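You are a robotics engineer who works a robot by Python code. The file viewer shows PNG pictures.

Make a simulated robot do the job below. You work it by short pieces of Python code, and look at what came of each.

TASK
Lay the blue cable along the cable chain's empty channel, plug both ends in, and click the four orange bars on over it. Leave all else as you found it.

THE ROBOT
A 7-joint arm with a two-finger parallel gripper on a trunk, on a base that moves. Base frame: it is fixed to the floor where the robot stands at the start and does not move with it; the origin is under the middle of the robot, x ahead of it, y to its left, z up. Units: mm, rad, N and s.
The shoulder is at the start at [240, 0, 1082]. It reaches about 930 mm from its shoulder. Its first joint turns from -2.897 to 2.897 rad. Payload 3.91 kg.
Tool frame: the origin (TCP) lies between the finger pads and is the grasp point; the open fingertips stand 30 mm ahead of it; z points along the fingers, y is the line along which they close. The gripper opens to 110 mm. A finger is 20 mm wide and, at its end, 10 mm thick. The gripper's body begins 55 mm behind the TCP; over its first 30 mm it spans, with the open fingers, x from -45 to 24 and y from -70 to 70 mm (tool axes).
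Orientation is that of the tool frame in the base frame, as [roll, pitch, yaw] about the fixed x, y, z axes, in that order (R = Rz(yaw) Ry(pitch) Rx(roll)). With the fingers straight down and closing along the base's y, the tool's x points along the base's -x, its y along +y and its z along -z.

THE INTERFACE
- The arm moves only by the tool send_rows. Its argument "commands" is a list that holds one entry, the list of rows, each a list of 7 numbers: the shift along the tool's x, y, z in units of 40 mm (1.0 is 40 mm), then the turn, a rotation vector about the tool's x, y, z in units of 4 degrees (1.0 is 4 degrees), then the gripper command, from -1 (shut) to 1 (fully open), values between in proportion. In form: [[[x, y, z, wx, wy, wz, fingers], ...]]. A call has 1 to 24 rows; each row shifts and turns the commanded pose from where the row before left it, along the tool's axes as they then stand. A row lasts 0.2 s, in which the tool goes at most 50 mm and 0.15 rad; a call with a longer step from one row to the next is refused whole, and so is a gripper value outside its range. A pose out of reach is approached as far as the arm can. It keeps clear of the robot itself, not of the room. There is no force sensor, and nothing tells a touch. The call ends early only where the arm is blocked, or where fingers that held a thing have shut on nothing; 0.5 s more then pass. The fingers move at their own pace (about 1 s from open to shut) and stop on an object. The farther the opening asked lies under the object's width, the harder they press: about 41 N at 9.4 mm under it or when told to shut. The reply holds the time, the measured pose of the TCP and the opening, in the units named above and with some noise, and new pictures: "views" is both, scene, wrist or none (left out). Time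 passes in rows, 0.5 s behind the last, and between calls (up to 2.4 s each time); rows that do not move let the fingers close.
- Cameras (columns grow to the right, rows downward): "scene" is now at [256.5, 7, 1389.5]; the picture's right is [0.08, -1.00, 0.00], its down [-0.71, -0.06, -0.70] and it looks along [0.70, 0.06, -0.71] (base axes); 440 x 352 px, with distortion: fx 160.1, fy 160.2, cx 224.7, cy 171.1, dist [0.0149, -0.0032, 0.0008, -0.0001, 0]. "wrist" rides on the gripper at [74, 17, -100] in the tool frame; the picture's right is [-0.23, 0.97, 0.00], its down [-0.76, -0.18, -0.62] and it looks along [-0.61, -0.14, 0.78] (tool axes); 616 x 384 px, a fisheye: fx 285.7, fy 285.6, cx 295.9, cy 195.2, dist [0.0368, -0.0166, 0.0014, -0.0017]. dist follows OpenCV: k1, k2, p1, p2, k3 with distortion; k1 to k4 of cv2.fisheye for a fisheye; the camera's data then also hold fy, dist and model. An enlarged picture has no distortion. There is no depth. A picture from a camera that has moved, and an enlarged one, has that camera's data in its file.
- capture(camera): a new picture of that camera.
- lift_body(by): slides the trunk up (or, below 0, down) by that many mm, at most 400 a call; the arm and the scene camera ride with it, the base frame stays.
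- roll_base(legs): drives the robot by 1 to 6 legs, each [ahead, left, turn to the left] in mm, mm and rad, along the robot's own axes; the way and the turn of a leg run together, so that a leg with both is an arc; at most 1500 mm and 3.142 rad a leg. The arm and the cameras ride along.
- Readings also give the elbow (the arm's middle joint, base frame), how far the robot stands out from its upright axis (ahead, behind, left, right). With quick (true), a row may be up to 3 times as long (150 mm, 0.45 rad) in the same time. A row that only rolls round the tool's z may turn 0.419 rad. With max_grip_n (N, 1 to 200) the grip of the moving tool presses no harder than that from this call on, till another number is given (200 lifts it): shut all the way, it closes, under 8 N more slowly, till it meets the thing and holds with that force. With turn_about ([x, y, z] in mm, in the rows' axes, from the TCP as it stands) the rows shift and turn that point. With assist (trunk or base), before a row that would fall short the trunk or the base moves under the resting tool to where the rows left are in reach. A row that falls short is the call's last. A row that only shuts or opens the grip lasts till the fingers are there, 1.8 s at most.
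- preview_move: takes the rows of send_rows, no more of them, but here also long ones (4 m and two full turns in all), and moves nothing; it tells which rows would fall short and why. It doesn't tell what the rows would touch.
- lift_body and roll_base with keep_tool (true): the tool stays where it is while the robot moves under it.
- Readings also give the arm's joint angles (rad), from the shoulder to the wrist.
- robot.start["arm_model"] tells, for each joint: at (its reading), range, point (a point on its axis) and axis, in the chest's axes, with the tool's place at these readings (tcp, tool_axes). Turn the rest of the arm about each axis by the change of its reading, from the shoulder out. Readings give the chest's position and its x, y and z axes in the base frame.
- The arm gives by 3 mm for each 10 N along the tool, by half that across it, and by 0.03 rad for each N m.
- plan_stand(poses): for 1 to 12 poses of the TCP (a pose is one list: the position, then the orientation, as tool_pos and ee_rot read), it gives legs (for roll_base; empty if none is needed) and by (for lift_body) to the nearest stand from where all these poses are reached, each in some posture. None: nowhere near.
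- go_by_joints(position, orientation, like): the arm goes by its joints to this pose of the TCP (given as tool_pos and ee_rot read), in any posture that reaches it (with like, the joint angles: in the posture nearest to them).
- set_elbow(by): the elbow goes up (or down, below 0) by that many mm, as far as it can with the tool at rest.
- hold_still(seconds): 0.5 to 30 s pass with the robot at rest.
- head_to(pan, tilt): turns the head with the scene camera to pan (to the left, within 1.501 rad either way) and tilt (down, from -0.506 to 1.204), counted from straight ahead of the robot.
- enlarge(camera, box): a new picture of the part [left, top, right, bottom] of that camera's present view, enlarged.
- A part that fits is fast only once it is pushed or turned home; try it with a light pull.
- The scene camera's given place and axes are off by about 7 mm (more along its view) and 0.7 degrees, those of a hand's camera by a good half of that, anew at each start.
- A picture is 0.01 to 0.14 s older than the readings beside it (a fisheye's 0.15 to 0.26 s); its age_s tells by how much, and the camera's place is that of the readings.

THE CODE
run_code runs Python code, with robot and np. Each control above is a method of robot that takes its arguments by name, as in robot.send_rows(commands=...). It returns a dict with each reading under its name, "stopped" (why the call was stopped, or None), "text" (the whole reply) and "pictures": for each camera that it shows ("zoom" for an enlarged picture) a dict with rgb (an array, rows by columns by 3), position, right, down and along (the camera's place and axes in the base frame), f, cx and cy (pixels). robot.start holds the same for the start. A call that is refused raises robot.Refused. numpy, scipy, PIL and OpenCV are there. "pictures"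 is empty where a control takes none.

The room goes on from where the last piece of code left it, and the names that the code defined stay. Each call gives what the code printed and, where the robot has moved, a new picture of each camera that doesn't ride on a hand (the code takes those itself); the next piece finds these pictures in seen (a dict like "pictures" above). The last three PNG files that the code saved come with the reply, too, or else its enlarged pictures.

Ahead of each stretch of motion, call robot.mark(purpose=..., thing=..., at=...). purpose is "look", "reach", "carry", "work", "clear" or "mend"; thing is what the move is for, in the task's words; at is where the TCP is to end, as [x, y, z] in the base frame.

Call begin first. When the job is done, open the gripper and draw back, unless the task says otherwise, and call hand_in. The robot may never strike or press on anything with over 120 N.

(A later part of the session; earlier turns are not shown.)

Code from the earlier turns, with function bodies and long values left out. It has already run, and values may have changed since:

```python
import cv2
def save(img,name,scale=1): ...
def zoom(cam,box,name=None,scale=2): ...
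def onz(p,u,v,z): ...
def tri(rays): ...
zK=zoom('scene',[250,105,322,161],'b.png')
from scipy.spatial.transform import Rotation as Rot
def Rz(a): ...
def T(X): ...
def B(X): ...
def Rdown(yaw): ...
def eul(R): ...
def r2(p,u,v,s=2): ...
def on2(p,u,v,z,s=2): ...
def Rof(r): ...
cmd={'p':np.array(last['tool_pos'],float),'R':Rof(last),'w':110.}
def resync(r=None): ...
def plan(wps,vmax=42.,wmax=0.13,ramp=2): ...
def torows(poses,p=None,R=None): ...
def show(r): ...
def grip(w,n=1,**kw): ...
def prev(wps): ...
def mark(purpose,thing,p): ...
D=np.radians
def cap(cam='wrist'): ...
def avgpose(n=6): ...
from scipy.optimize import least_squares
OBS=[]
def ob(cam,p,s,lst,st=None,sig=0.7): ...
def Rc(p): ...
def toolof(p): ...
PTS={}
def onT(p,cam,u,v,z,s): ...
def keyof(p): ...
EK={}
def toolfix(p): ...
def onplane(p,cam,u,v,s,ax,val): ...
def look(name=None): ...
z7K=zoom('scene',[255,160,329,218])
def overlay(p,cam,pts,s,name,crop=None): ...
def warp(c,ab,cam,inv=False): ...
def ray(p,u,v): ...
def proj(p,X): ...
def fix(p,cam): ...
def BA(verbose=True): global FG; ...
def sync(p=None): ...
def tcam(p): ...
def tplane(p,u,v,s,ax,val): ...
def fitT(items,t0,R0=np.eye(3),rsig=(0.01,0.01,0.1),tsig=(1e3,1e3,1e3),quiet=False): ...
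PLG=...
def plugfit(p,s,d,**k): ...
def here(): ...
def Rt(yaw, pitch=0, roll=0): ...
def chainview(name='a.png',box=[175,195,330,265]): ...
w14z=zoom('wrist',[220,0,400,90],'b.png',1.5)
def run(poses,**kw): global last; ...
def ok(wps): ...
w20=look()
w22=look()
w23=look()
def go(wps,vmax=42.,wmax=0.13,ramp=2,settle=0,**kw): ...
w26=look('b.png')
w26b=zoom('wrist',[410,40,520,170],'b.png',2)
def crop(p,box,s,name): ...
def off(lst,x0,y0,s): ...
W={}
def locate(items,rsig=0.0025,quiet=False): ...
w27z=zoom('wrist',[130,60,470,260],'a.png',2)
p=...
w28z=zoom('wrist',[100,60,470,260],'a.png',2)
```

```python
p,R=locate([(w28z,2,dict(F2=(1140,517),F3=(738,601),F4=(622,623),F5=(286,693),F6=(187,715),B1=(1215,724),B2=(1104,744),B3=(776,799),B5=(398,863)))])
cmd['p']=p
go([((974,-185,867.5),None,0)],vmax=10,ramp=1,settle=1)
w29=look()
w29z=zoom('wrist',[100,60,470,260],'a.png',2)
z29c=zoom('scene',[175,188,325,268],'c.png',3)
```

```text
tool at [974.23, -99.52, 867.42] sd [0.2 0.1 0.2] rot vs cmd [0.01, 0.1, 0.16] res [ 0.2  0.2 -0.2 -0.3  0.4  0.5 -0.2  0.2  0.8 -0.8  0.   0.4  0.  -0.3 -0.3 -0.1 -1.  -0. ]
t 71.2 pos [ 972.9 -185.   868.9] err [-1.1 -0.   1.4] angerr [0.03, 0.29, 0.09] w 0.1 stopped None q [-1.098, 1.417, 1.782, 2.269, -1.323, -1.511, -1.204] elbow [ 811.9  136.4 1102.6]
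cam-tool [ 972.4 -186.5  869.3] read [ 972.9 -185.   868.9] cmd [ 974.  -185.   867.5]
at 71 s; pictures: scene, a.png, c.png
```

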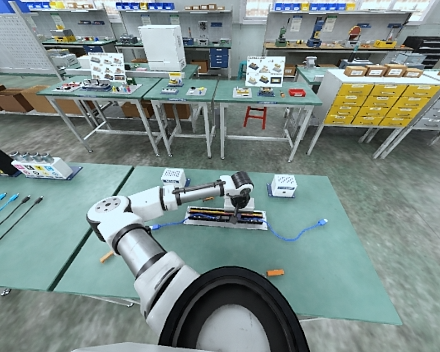

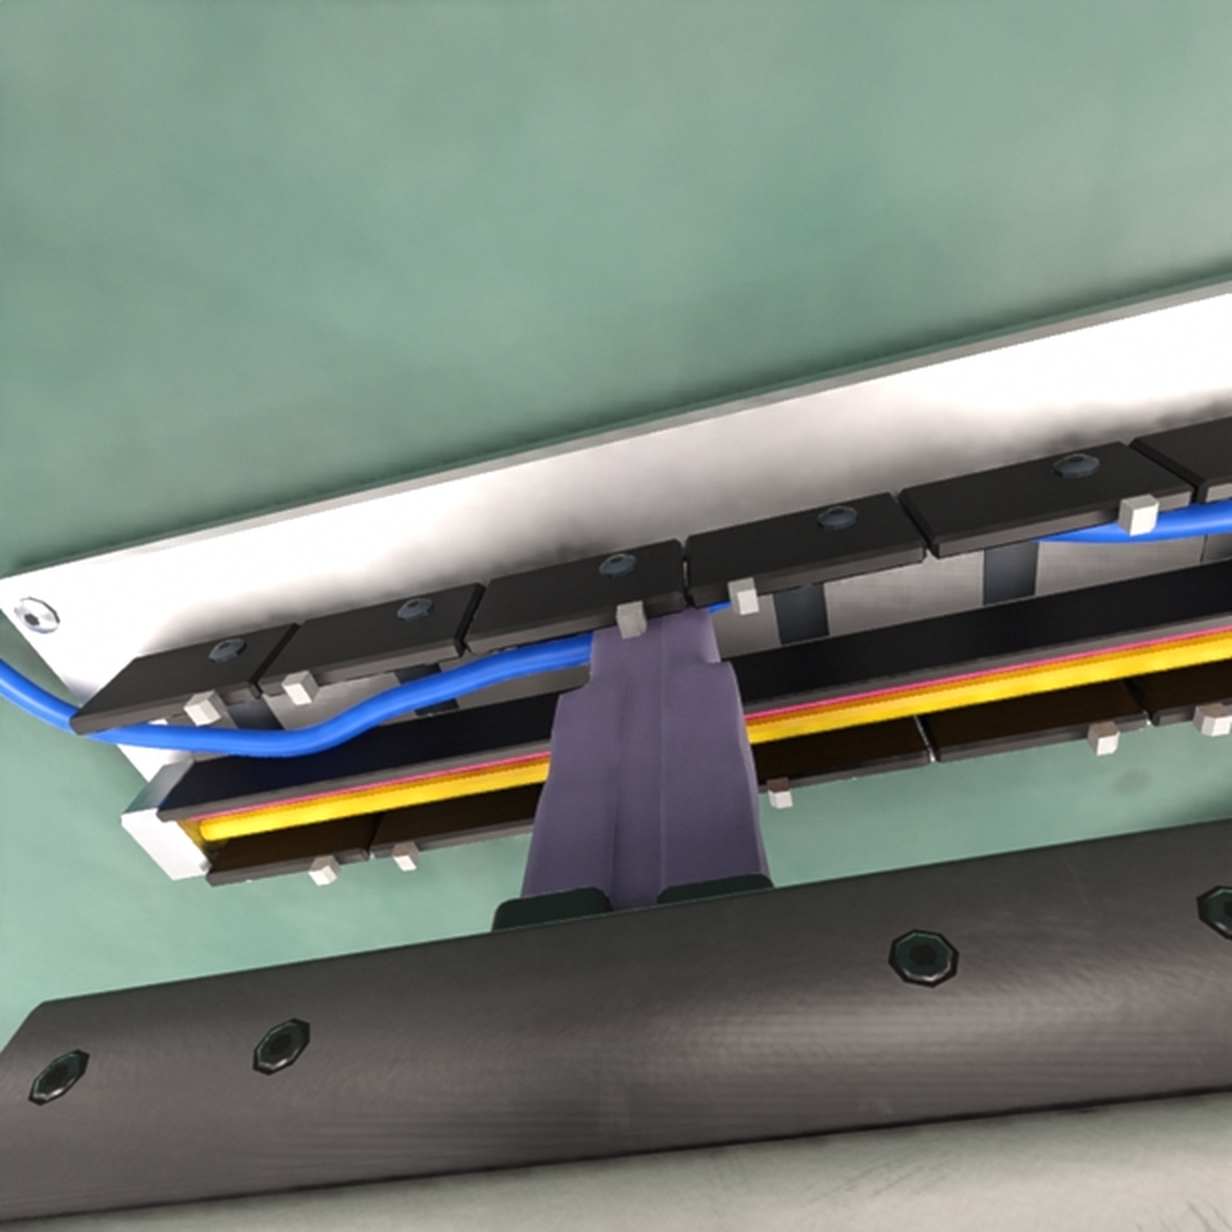

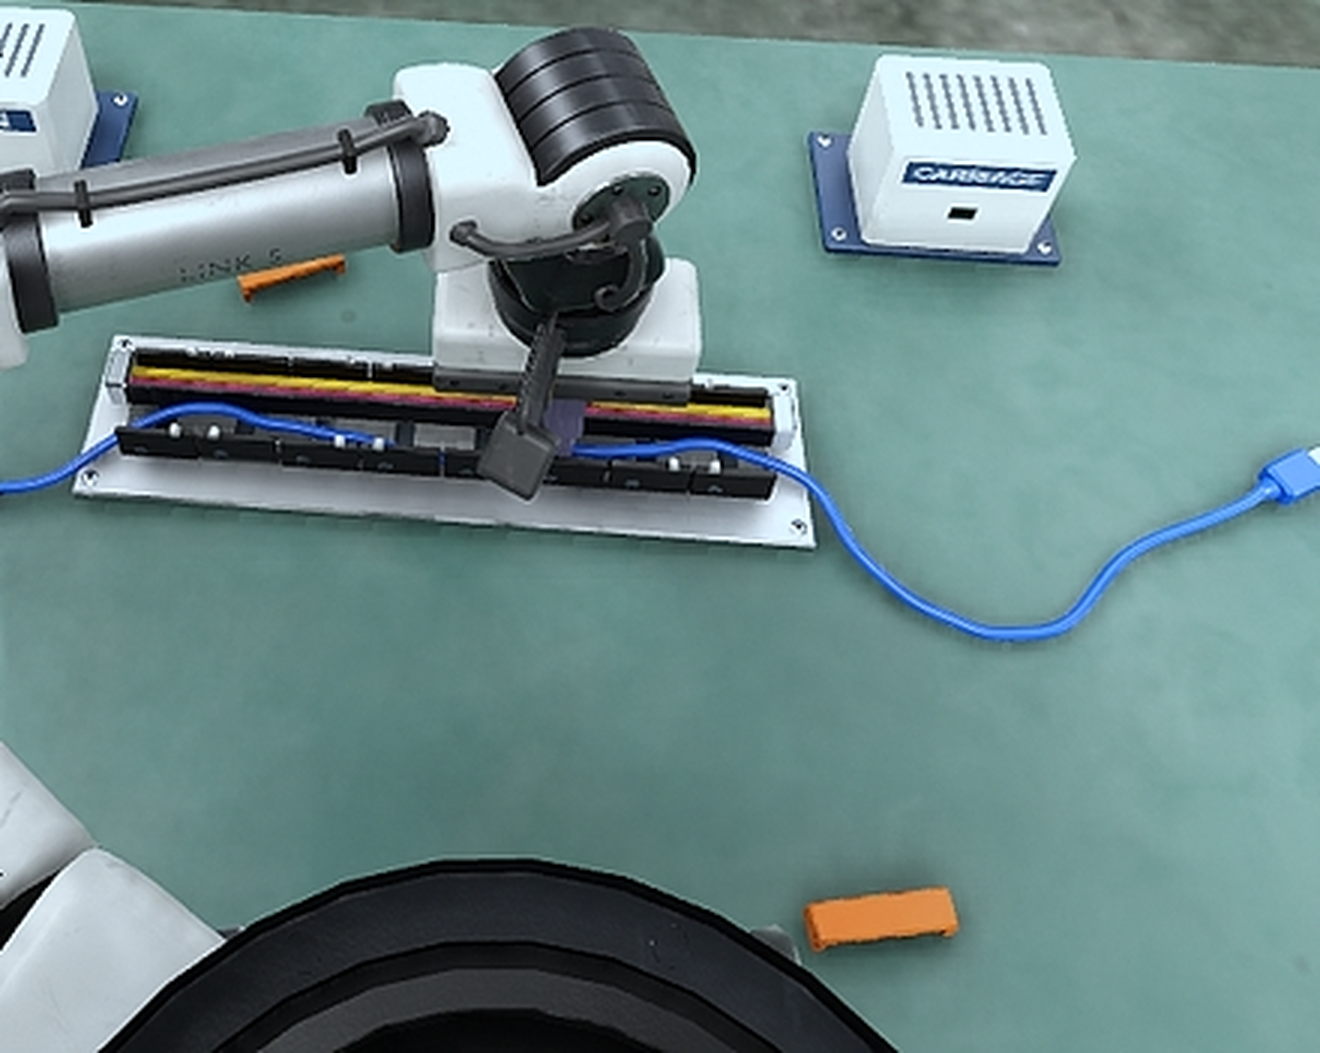

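```python
p,R=locate([(w29z,2,dict(F4=(1144,520),F5=(747,603),F6=(631,626),F7=(297,694),F8=(198,715),B3=(1218,725),B4=(1108,744),B5=(782,800),B7=(405,862),B8=(322,877)))])
cmd['p']=p; h=here()
mark('reach','blue cable',(974,-281,867.5))
go([((974,h[1],880),None,0),((974,h[1]-12,890),None,0),((974,-272,890),None,0),((974,-281,883),None,0)],vmax=22,ramp=1,settle=2)
w30=look()
w30z=zoom('wrist',[130,60,470,260],'a.png',2)
z30c=zoom('scene',[140,188,335,268],'c.png',3)
```

```text
tool at [973.17, -180.54, 868.21] sd [0.2 0.1 0.2] rot vs cmd [0.07, 0.16, 0.2] res [ 0.5  0.2 -0.6 -0.3  0.4 -0.1 -0.2  0.2  1.  -0.4  0.   0.3 -0.   0.1 -0.2 -0.4 -0.4  0.4 -0.2 -0.1]
t 73.1 pos [ 973.9 -285.3  882.7] err [-0.1 -4.3 -0.3] angerr [0.03, 0.29, 0.15] w 0.1 stopped None q [-0.799, 1.4, 1.719, 2.213, -1.351, -1.557, -1.436] elbow [ 890.    67.5 1104.3]
cam-tool [ 973.  -286.5  881.5] read [ 973.9 -285.3  882.7] cmd [ 974. -281.  883.]
at 73 s; pictures: scene, a.png, c.png
```

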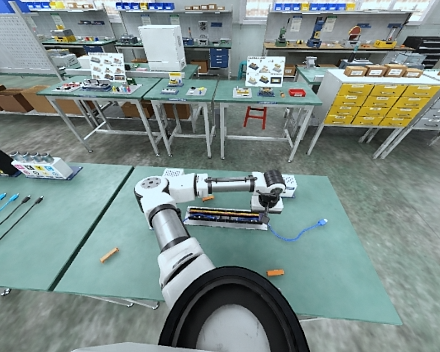

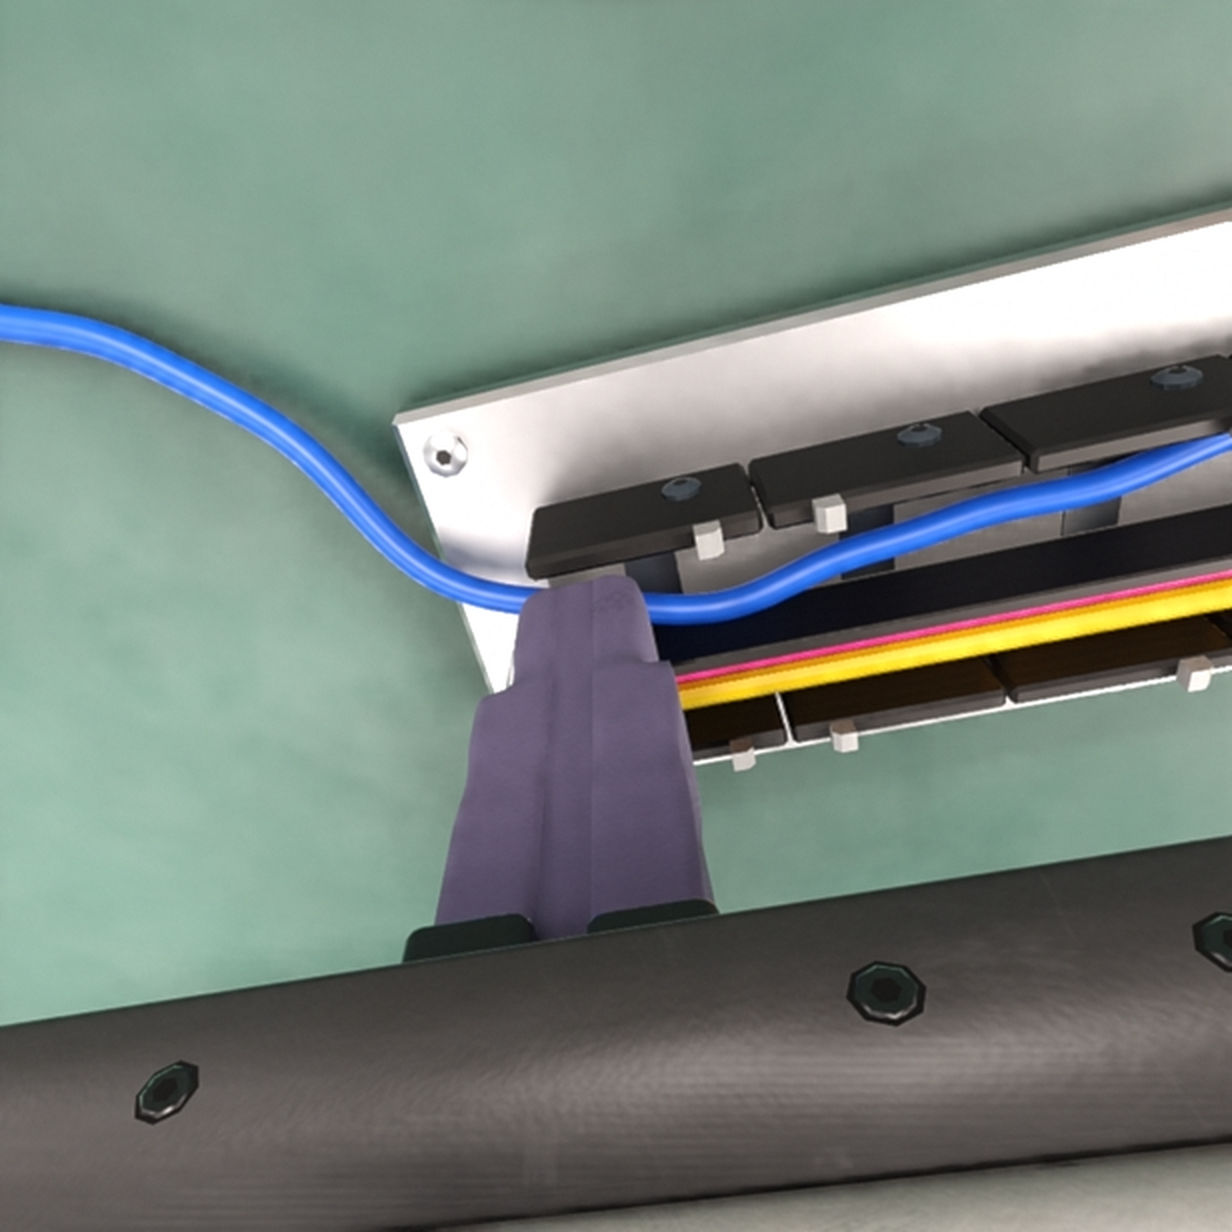

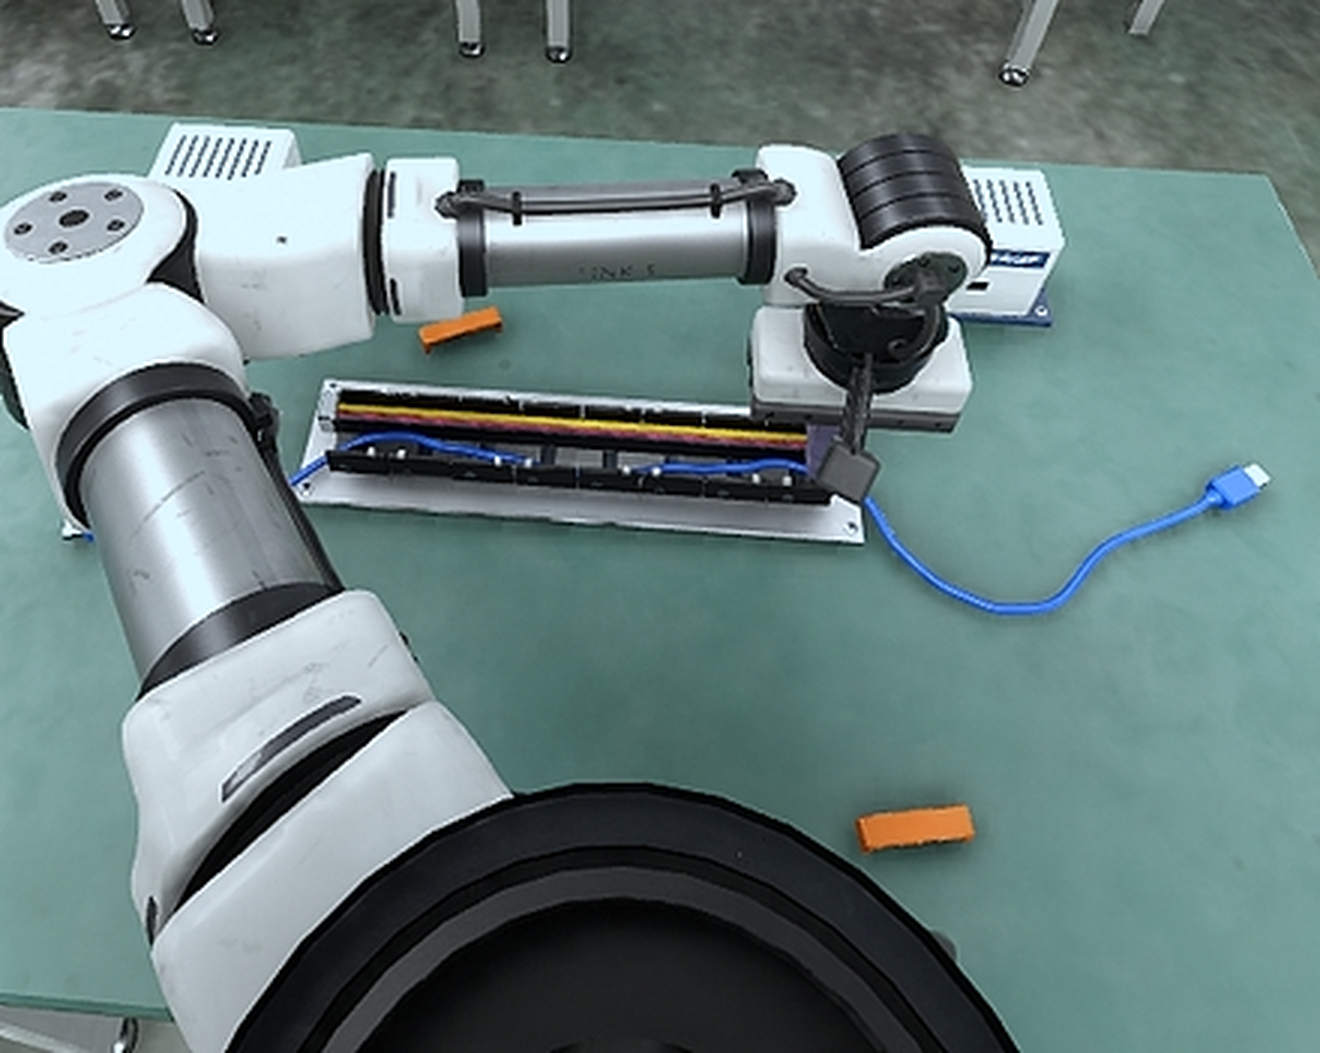

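```python
p,R=locate([(w30z,2,dict(F7=(834,519),F8=(711,545),B6=(1199,678),B7=(848,744),B8=(745,762),sFR=(443,457)))])
print(onT(z30c,'s',68,530,825,3),onT(z30c,'s',1234,487,828,3))
cmd['p']=p; h=here()
mark('work','blue cable',(974.2,-205,867.5))
go([((974.2,h[1],879),None,0),((974.2,h[1]+1,867.5),None,0)],vmax=8,ramp=1)
go([((974.5,-205,867.5),None,0)],vmax=10,ramp=1,settle=3)
w31=look()
w31z=zoom('wrist',[100,60,520,260],'a.png',2)
z31c=zoom('scene',[130,188,335,268],'c.png',3)
```

```text
tool at [973.31, -284.14, 882.06] sd [0.3 0.2 0.4] rot vs cmd [-0.03, 0.2, 0.13] res [-0.4  0.2 -0.5  0.3  1.3  0.7 -0.4 -1.  -0.5 -0.9  0.8  0.5]
[910.4 179.5 825. ] [ 991.5 -550.   828. ]
t 74.0 pos [ 974.3 -284.7  880.1] err [ 0.1 -1.5 12.6] angerr [-0.15, -0.63, 0.15] w 0.1 stopped None q [-0.805, 1.393, 1.728, 2.213, -1.326, -1.55, -1.433] elbow [ 892.2   69.1 1099.1]
t 76.4 pos [ 974.1 -204.2  868.2] err [-0.4  0.8  0.7] angerr [-0.21, 0.17, 0.26] w 0.1 stopped None q [-1.038, 1.417, 1.782, 2.26, -1.319, -1.506, -1.253] elbow [ 828.   125.5 1104.2]
cam-tool [ 973.2 -205.9  868.1] read [ 974.1 -204.2  868.2] cmd [ 974.5 -205.   867.5]
at 76 s; pictures: scene, a.png, c.png
```

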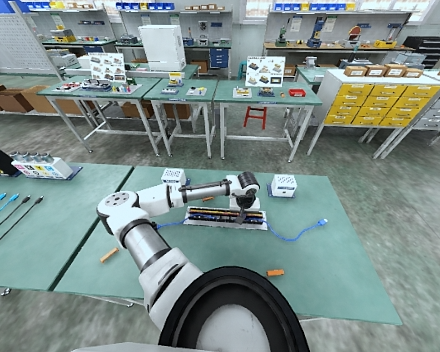

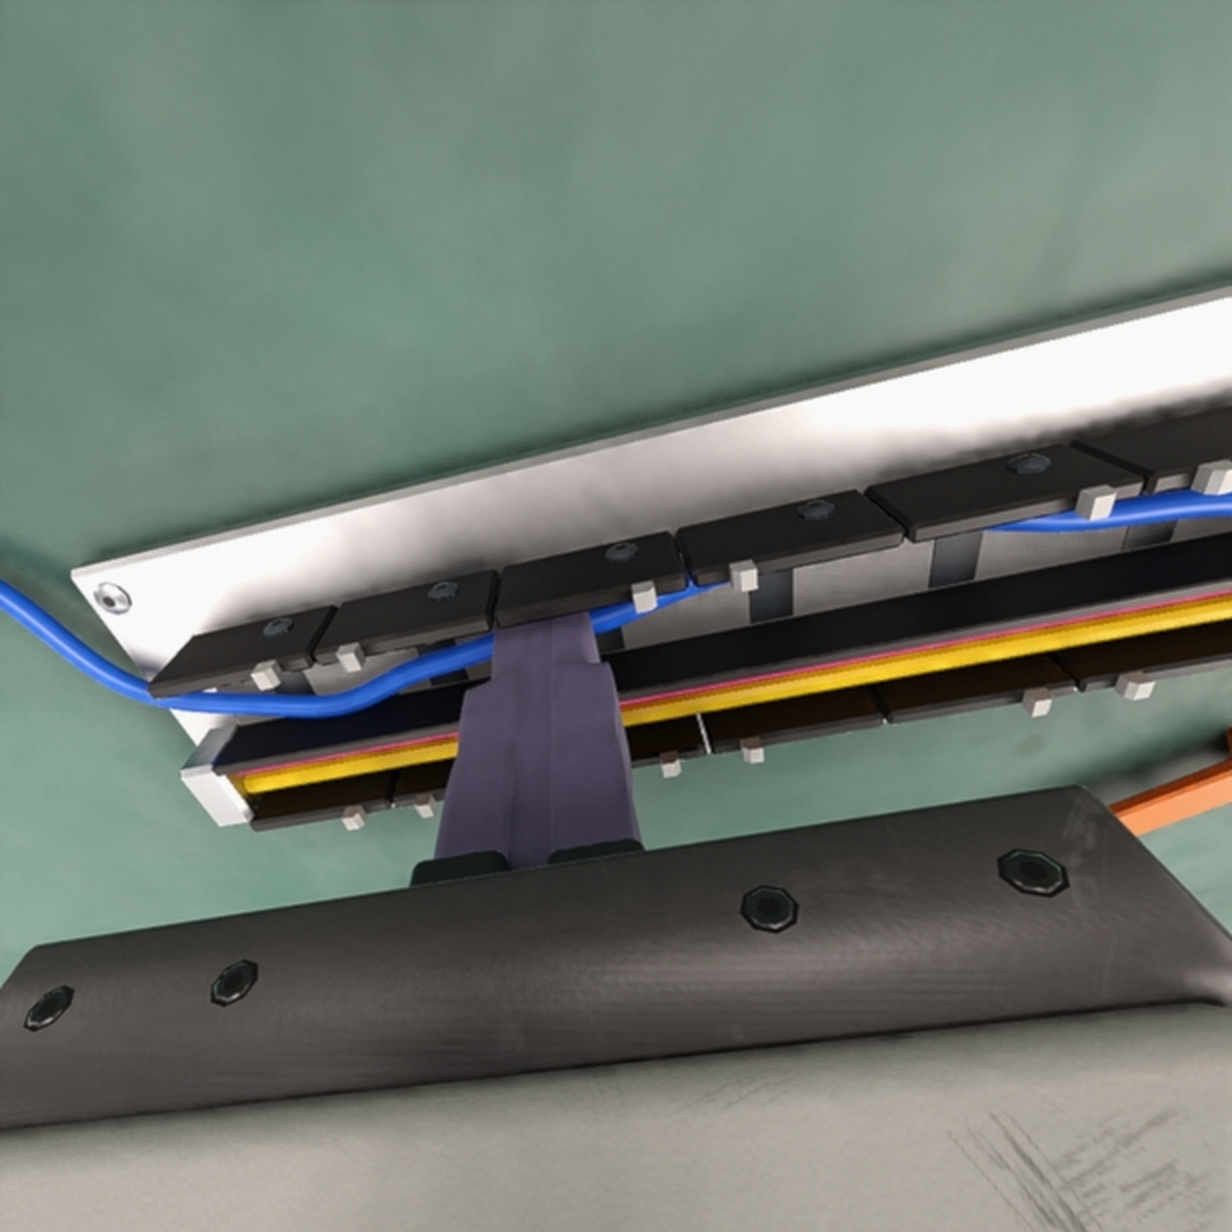

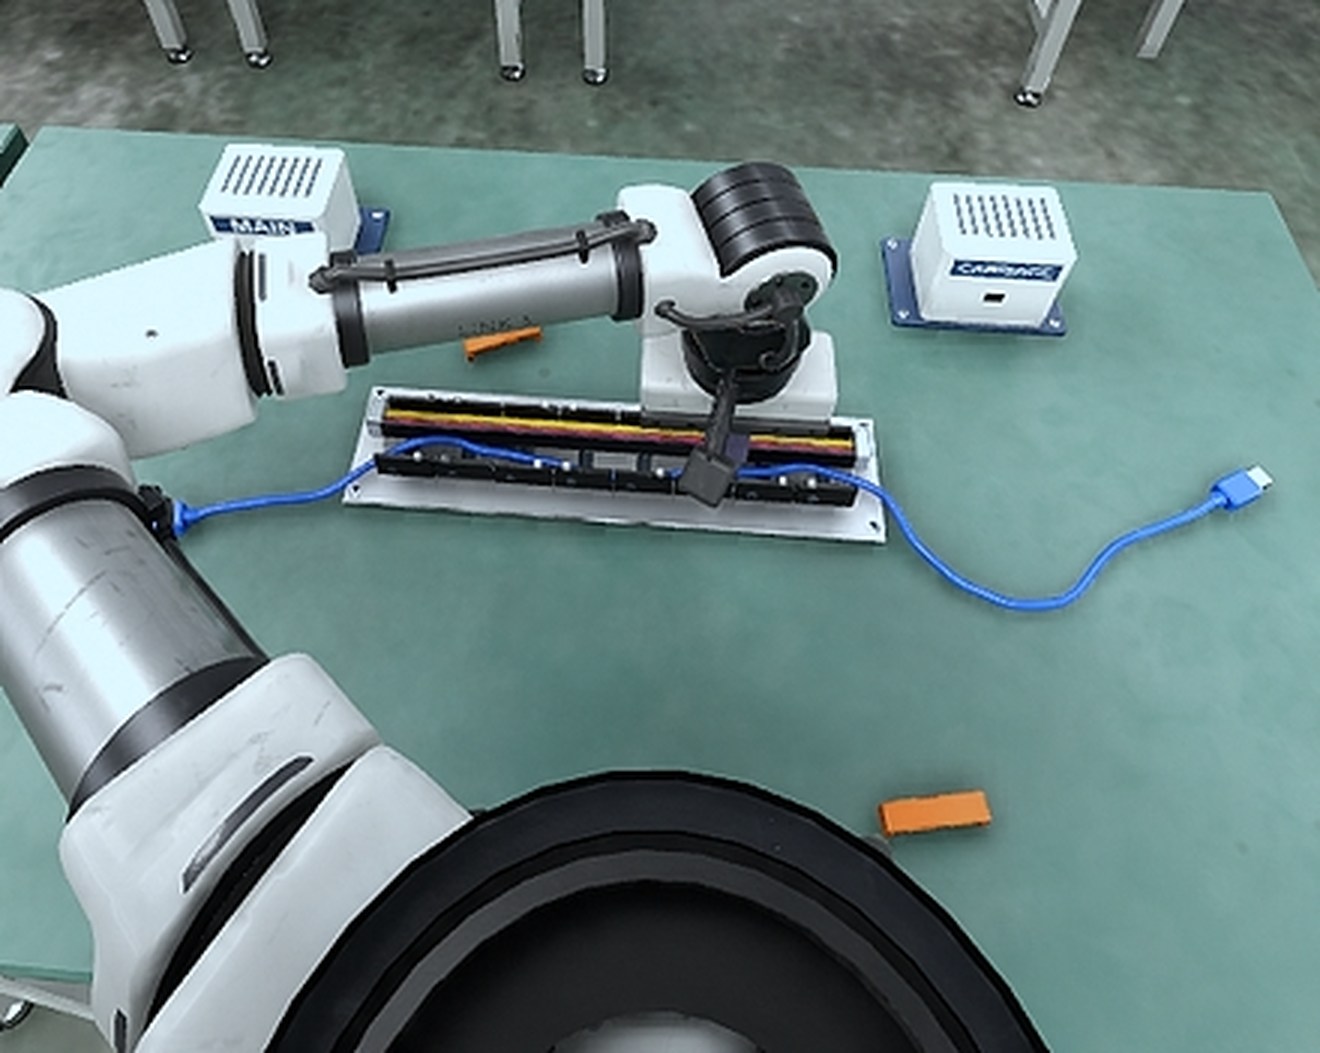

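```python
z31P=zoom('scene',[305,208,341,237],'b.png',2)
im=z31P['rgb'].astype(int)
a=onT(z31c,'s',1240,490,831,3);b=onT(z31c,'s',1263,477,828,3);c=onT(z31c,'s',1213,501,825,3)
print(a,b,c,np.degrees(np.arctan2(*(b-c)[[1,0]])))
h=here()
mark('reach','blue cable (right plug)',(990,-548,851))
yaw=float(np.degrees(np.arctan2(*(b-c)[[1,0]])))
wp=[(h+[0,0,22],None,0),(h+[2,-30,52],Rt(-5),0),((a[0]-2,a[1]+25,915),Rt(yaw),40),((a[0]-2,a[1]+3,878),Rt(yaw),40)]
if ok(wp): go(wp,settle=4)
w32=look()
w32z=zoom('wrist',[200,60,400,210],'a.png',1.5)
```

```text
[ 989.1 -549.3  831. ] [1001.5 -569.9  828. ] [ 983.  -532.3  825. ] -63.796761496231674
t 79.9 pos [ 988.8 -547.7  880.7] err [ 1.7 -1.4  2.7] angerr [-0.12, 0.11, 0.22] w 40.2 stopped None q [-0.031, 1.422, 1.646, 1.641, -1.419, -1.506, -0.513] elbow [ 974.8 -185.8 1112.2]
cam-tool [ 988.  -547.7  880.6] read [ 988.8 -547.7  880.7] cmd [ 987.1 -546.3  878. ]
at 80 s; pictures: scene, b.png, a.png
```

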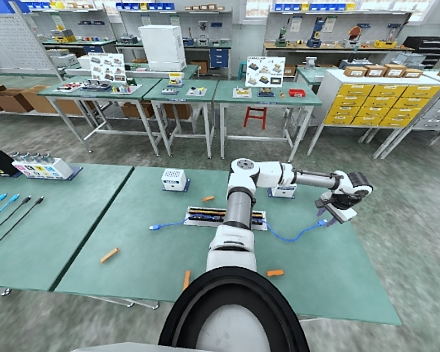

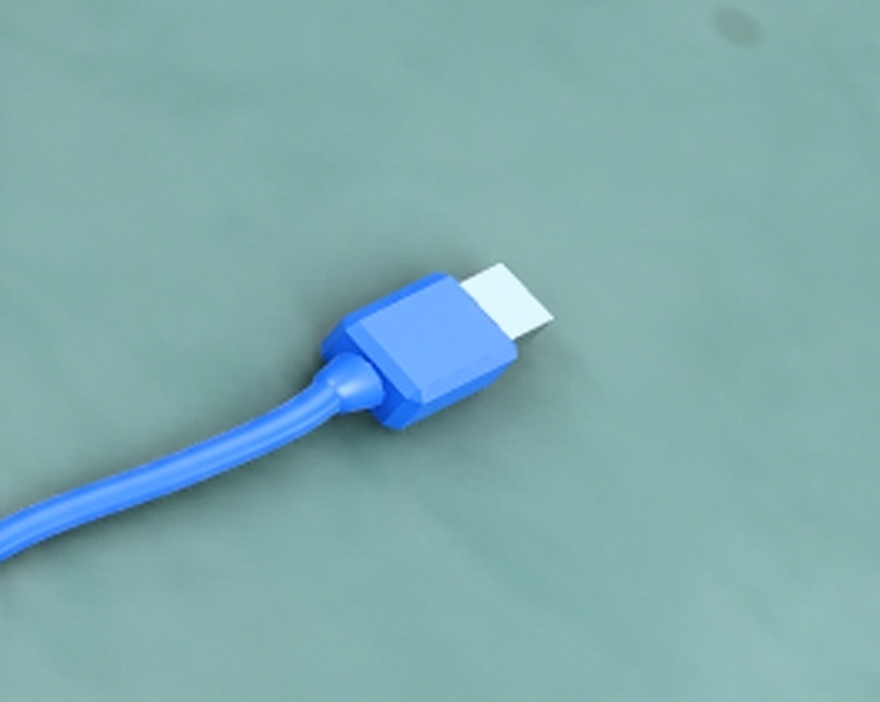

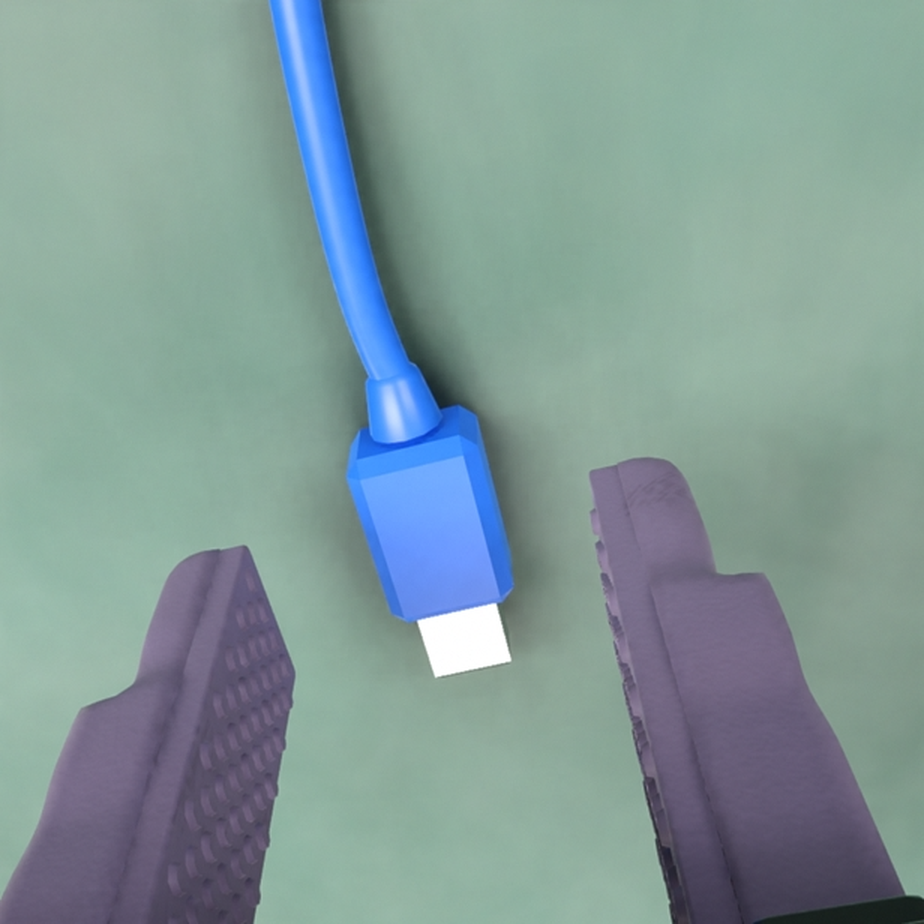

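```python
t,Rp=plugfit(w32z,1.5,dict(rl=(361,480),rr=(464,457),fr=(500,598),fl=(404,616),tl=(435,678),tr=(511,661),el=(357,460),er=(460,436),sl=(347,476),sr=(479,446),bl=(359,431),br=(459,405)))
tp,tR=toolof(w32); PW=T(tp+tR@t); print('plug world',PW)
c=[onT(z31P,'s',u,v,828.3,2) for u,v in [(501,263),(554,317)]];print(c,T(tp+tR@(t+Rp@PLG['tr'])),T(tp+tR@(t+Rp@PLG['tl'])))
```

```text
fit t [-4.93, -1.36, 55.69] rot deg [0.2, 0.34, -0.87] sd [0.4 0.1 0.7] [0.4 0.4 0.2] res [-0.   0.2 -0.2 -0.5 -0.4 -1.1  0.1  0.6  0.4  0.1 -0.4  1.1  0.2  0.1 -0.1 -0.1  0.2  0.7 -0.6  0.1  1.2 -1.4 -0.4  0.2]
plug world [ 988.9 -552.8  824.9]
[array([1008.3, -569.6,  828.3]), array([ 998.2, -575.3,  828.3])] [1005.5 -572.4  828.2] [ 995.1 -577.8  828.3]
at 80 s; pictures: none, as the robot has not moved
```

```python
sync(w32)
Rn=cmd['R']@Rot.from_euler('z',D(-0.87)).as_matrix()
g=T(cmd['p']+cmd['R']@t-Rn@np.array([-3.5,0,25.5]));print(g)
go([(g+[0,0,15],Rn,38),(g,Rn,38)],vmax=14,ramp=1,settle=1)
grip(0,3)
w33=look(); w33z=zoom('wrist',[220,100,380,230],'a.png',1.5)
mark('carry','blue cable (right plug)',(1094.5,-401.7,889))
wp=[(g+[3,5,22],None,None),((1025,-470,887),Rt(-30),None),((1052,-405,889),Rt(-2),None),((1062,-401.7,889),Rt(0),None)]
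if ok(wp): go(wp,vmax=25,wmax=0.12,settle=4)
w34=look(); w34z=zoom('wrist',[220,100,380,260],'b.png',2)
z34=zoom('scene',[225,170,335,258],'c.png',3)
```

```text
[ 987.4 -549.2  849.7]
t 81.2 pos [ 989.6 -549.9  851.6] err [ 2.2 -0.7  1.9] angerr [-0.17, 0.08, 0.04] w 36.7 stopped None q [-0.021, 1.4, 1.691, 1.616, -1.395, -1.461, -0.524] elbow [ 973.9 -193.8 1099.8]
t 82.4 pos [ 989.6 -549.9  851.7] err [ 2.2 -0.7  2. ] angerr [-0.17, 0.08, 0.04] w 16.6 stopped None q [-0.021, 1.4, 1.689, 1.618, -1.395, -1.461, -0.524] elbow [ 973.9 -193.8 1099.8]
cam-tool [ 988.8 -549.2  849.9] read [ 989.6 -549.9  851.7] cmd [ 987.4 -549.2  849.7]
t 85.9 pos [1062.1 -401.8  889.1] err [ 0.1 -0.1  0.1] angerr [0.02, -0.11, -0.14] w 16.6 stopped None q [-0.405, 1.419, 1.634, 1.77, -1.408, -1.539, -1.375] elbow [ 958.2  -56.8 1110.1]
cam-tool [1062.9 -401.8  889.3] read [1062.1 -401.8  889.1] cmd [1062.  -401.7  889. ]
at 86 s; pictures: scene, a.png, b.png, c.png
```

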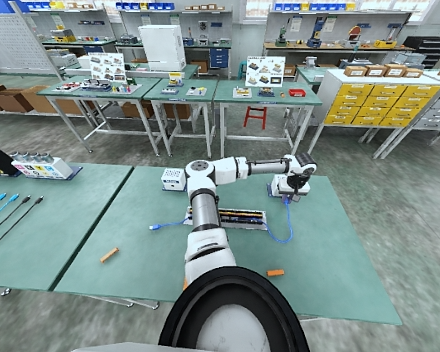

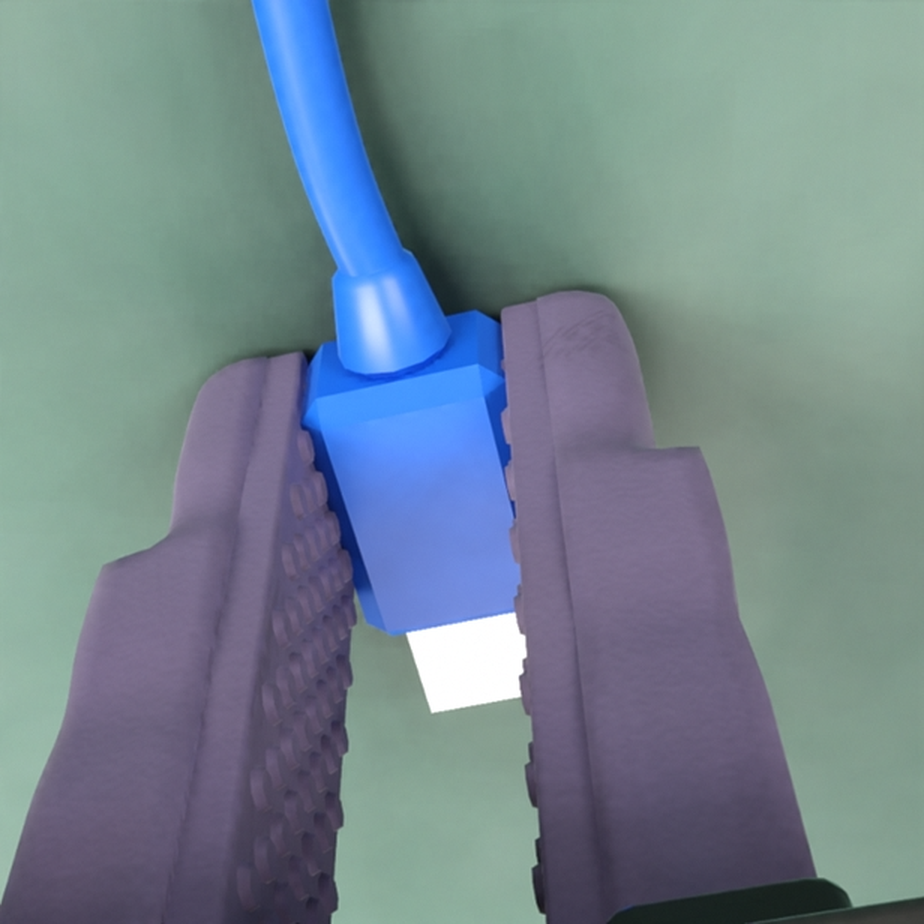

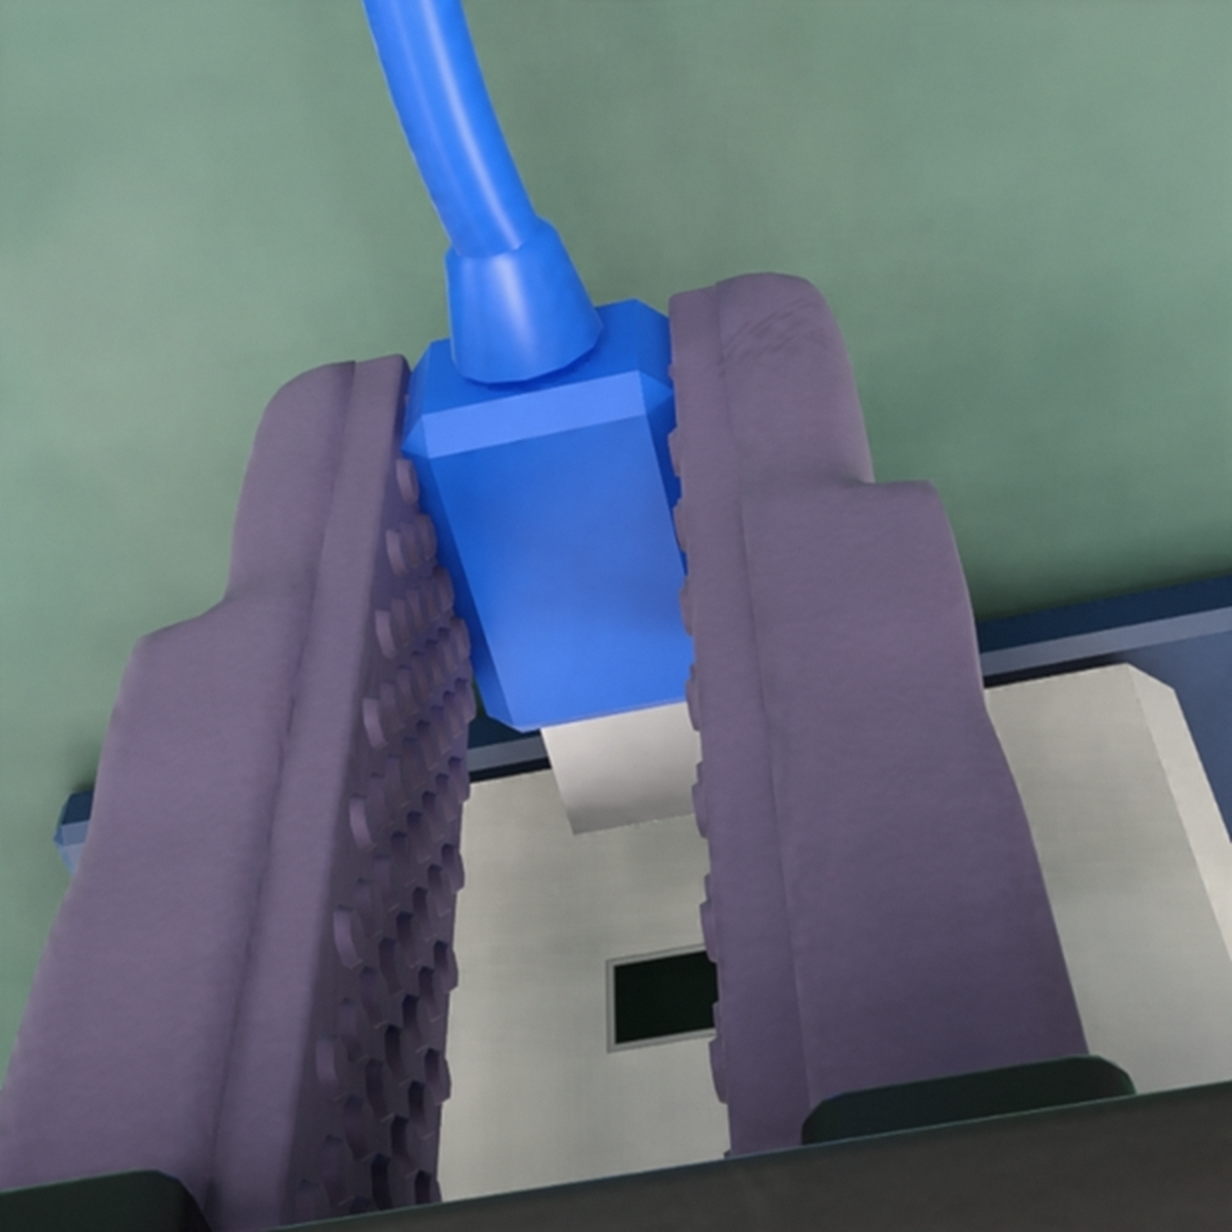

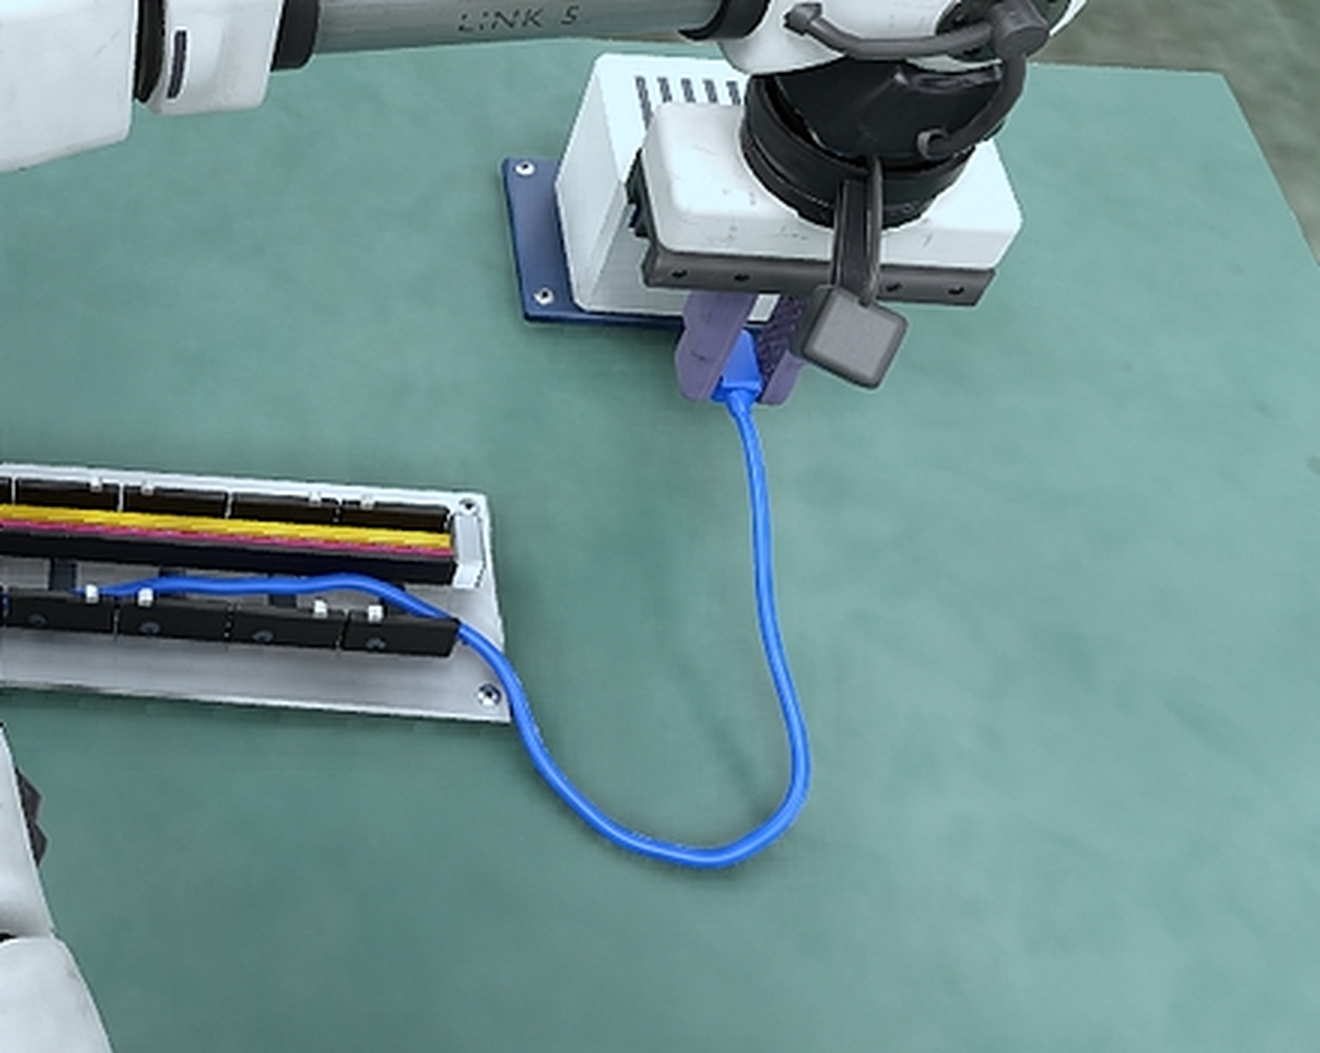

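```python
w34a=zoom('wrist',[200,160,420,270],'a.png',2)
w34b=zoom('wrist',[275,190,335,250],'b.png',1.5)
tP,RP=plugfit(w34z,2,dict(rl=(430,458),rr=(646,415),el=(423,416),er=(639,371),sl=(401,446),bl=(433,341),br=(638,299),tl=(575,834),fl=(517,728)),rsig=(.005,.02,.005))
tP,RP=plugfit(w33z,1.5,dict(rl=(322,428),rr=(486,397),el=(316,398),er=(480,364),sl=(302,421),bl=(323,342),br=(478,310),tl=(432,713)),rsig=(.005,.005,.005))
```

```text
fit t [-3.2, -0.09, 25.12] rot deg [-0.16, 0.21, 0.15] sd [0.3 0.1 0.5] [0.2 0.4 0.2] res [ 0.1  0.2  0.4 -0.2  0.3 -0.3  0.2  0.1  0.5  1.1 -0.3 -0.1 -1.  -0.5  0.8  1.2 -1.  -1.6]
fit t [-3.11, -0.08, 25.06] rot deg [-0.06, 0.06, 0.18] sd [0.3 0.1 0.5] [0.2 0.2 0.2] res [ 0.4  0.9 -0.6 -0.4  1.  -0.6 -0.3 -0.1 -0.5  0.5  0.7 -0.4 -0.7 -0.5  0.1  0.5]
at 86 s; pictures: a.png, b.png
```

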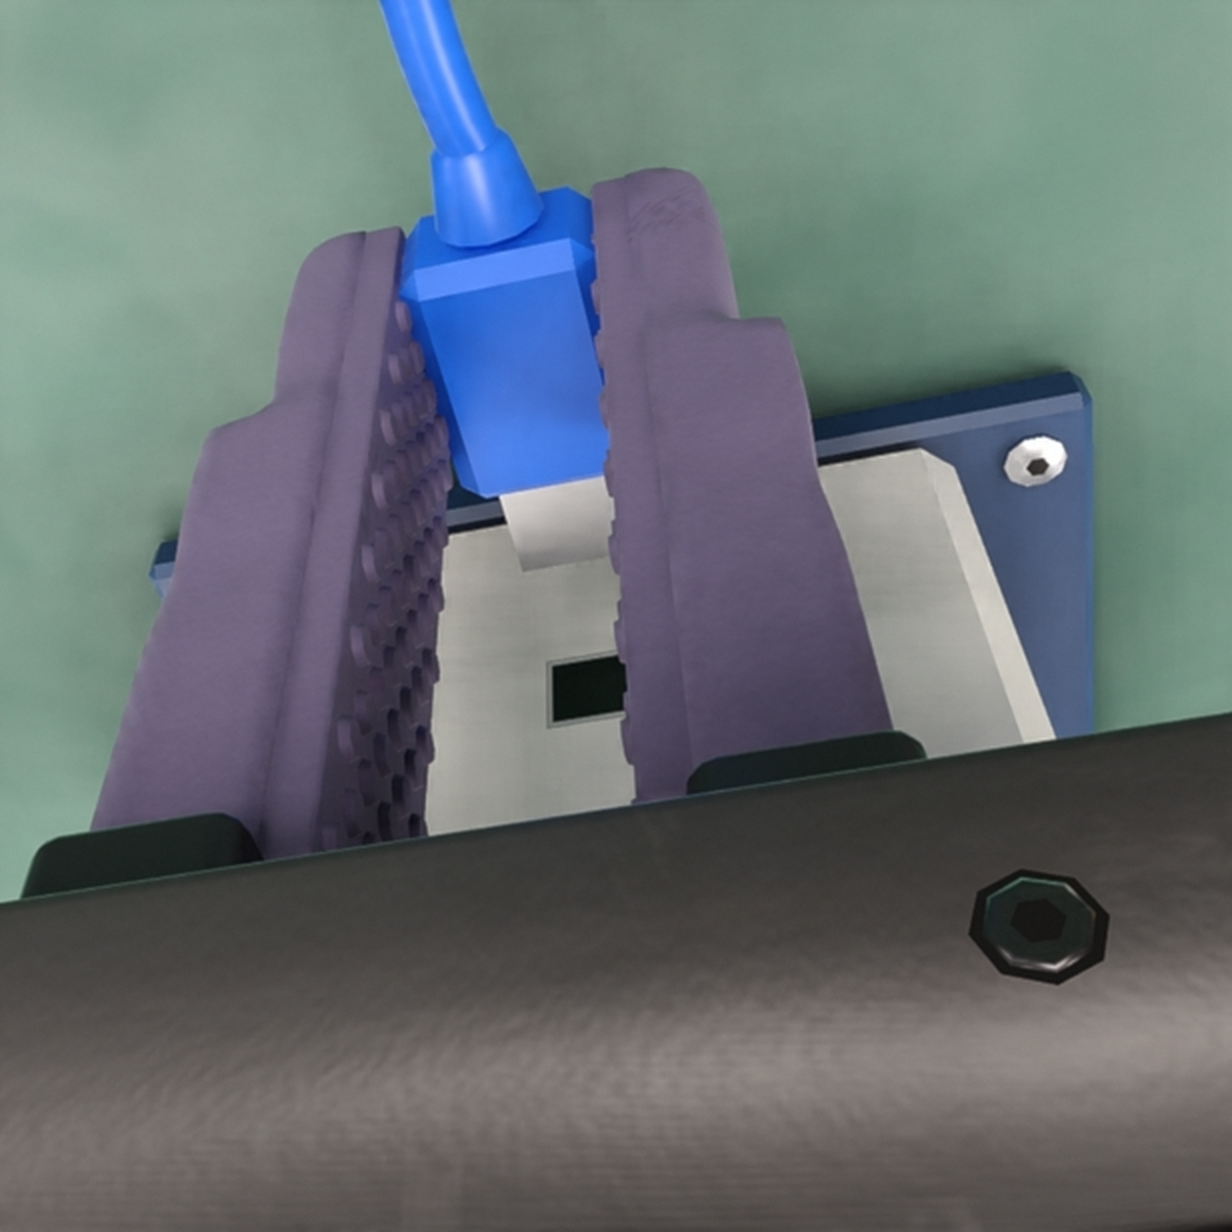

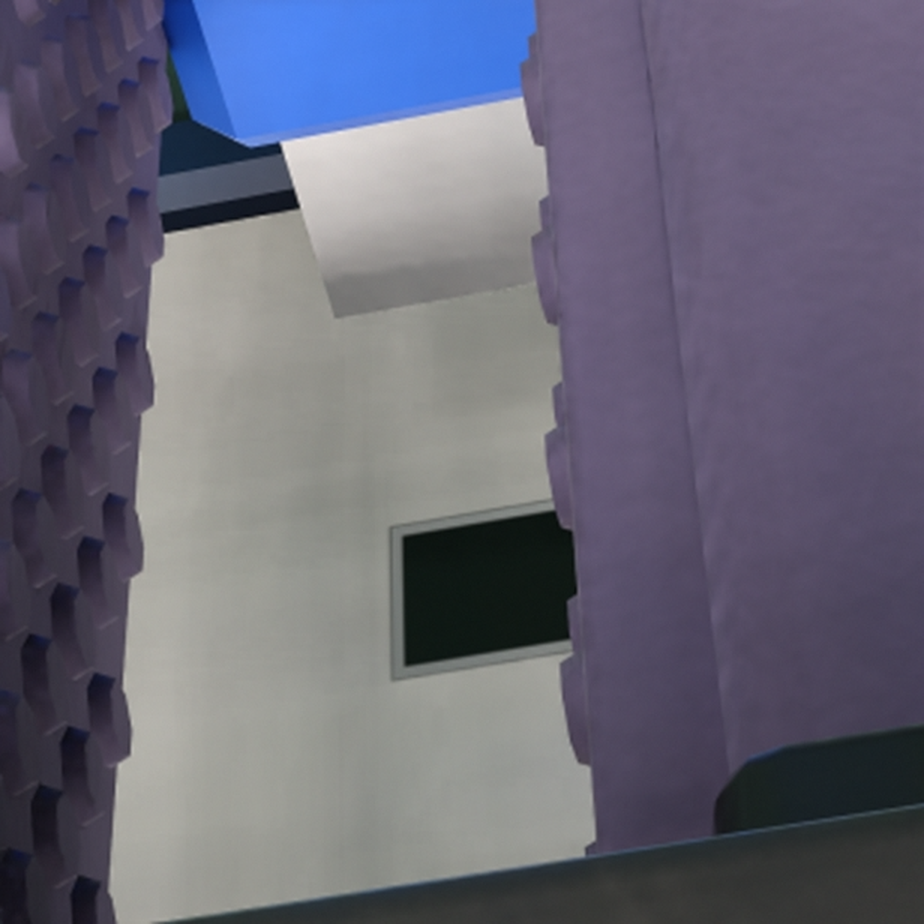

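```python
tiles=[];meta=[]
for nm,p,X in [('w29',w29,'car socket'),('w30',w30,'car socket'),('w31',w31,'car socket'),('w26',w26,'car socket'),('w26',w26,'main socket'),('w32',w32,'car socket'),('w22',w22,'main socket'),('w23',w23,'main socket'),('w20',w20,'main socket')]:
    c=proj(fix(p,'w'),PTS[X]); x0,y0=int(c[0])-40,int(c[1])-40
    im=cv2.copyMakeBorder(p['rgb'],200,200,200,200,cv2.BORDER_CONSTANT)[y0+200:y0+280,x0+200:x0+280]
    tiles.append(cv2.resize(im,None,fx=5,fy=5,interpolation=cv2.INTER_CUBIC)); meta.append((nm,x0,y0,(c-[x0,y0]+.5)*5-.5))
save(np.vstack([np.hstack(tiles[i:i+3]) for i in (0,3,6)]),'a.png'); print(meta)
crop(z7K,[200,185,280,260],12,'b.png')
crop(zK,[195,140,295,210],12,'c.png')
```

```text
[('w29', 80, 291, array([204.2, 202.4])), ('w30', 164, 281, array([205. , 205.3])), ('w31', 93, 291, array([206. , 206.7])), ('w26', 46, 263, array([203.2, 206.2])), ('w26', 526, 193, array([202.4, 205.2])), ('w32', 553, -44, array([203.8, 199.2])), ('w22', 185, 16, array([205.4, 206.9])), ('w23', 138, 13, array([206. , 203.2])), ('w20', 136, 45, array([202.3, 206.3]))]
at 86 s; pictures: a.png, b.png, c.png
```

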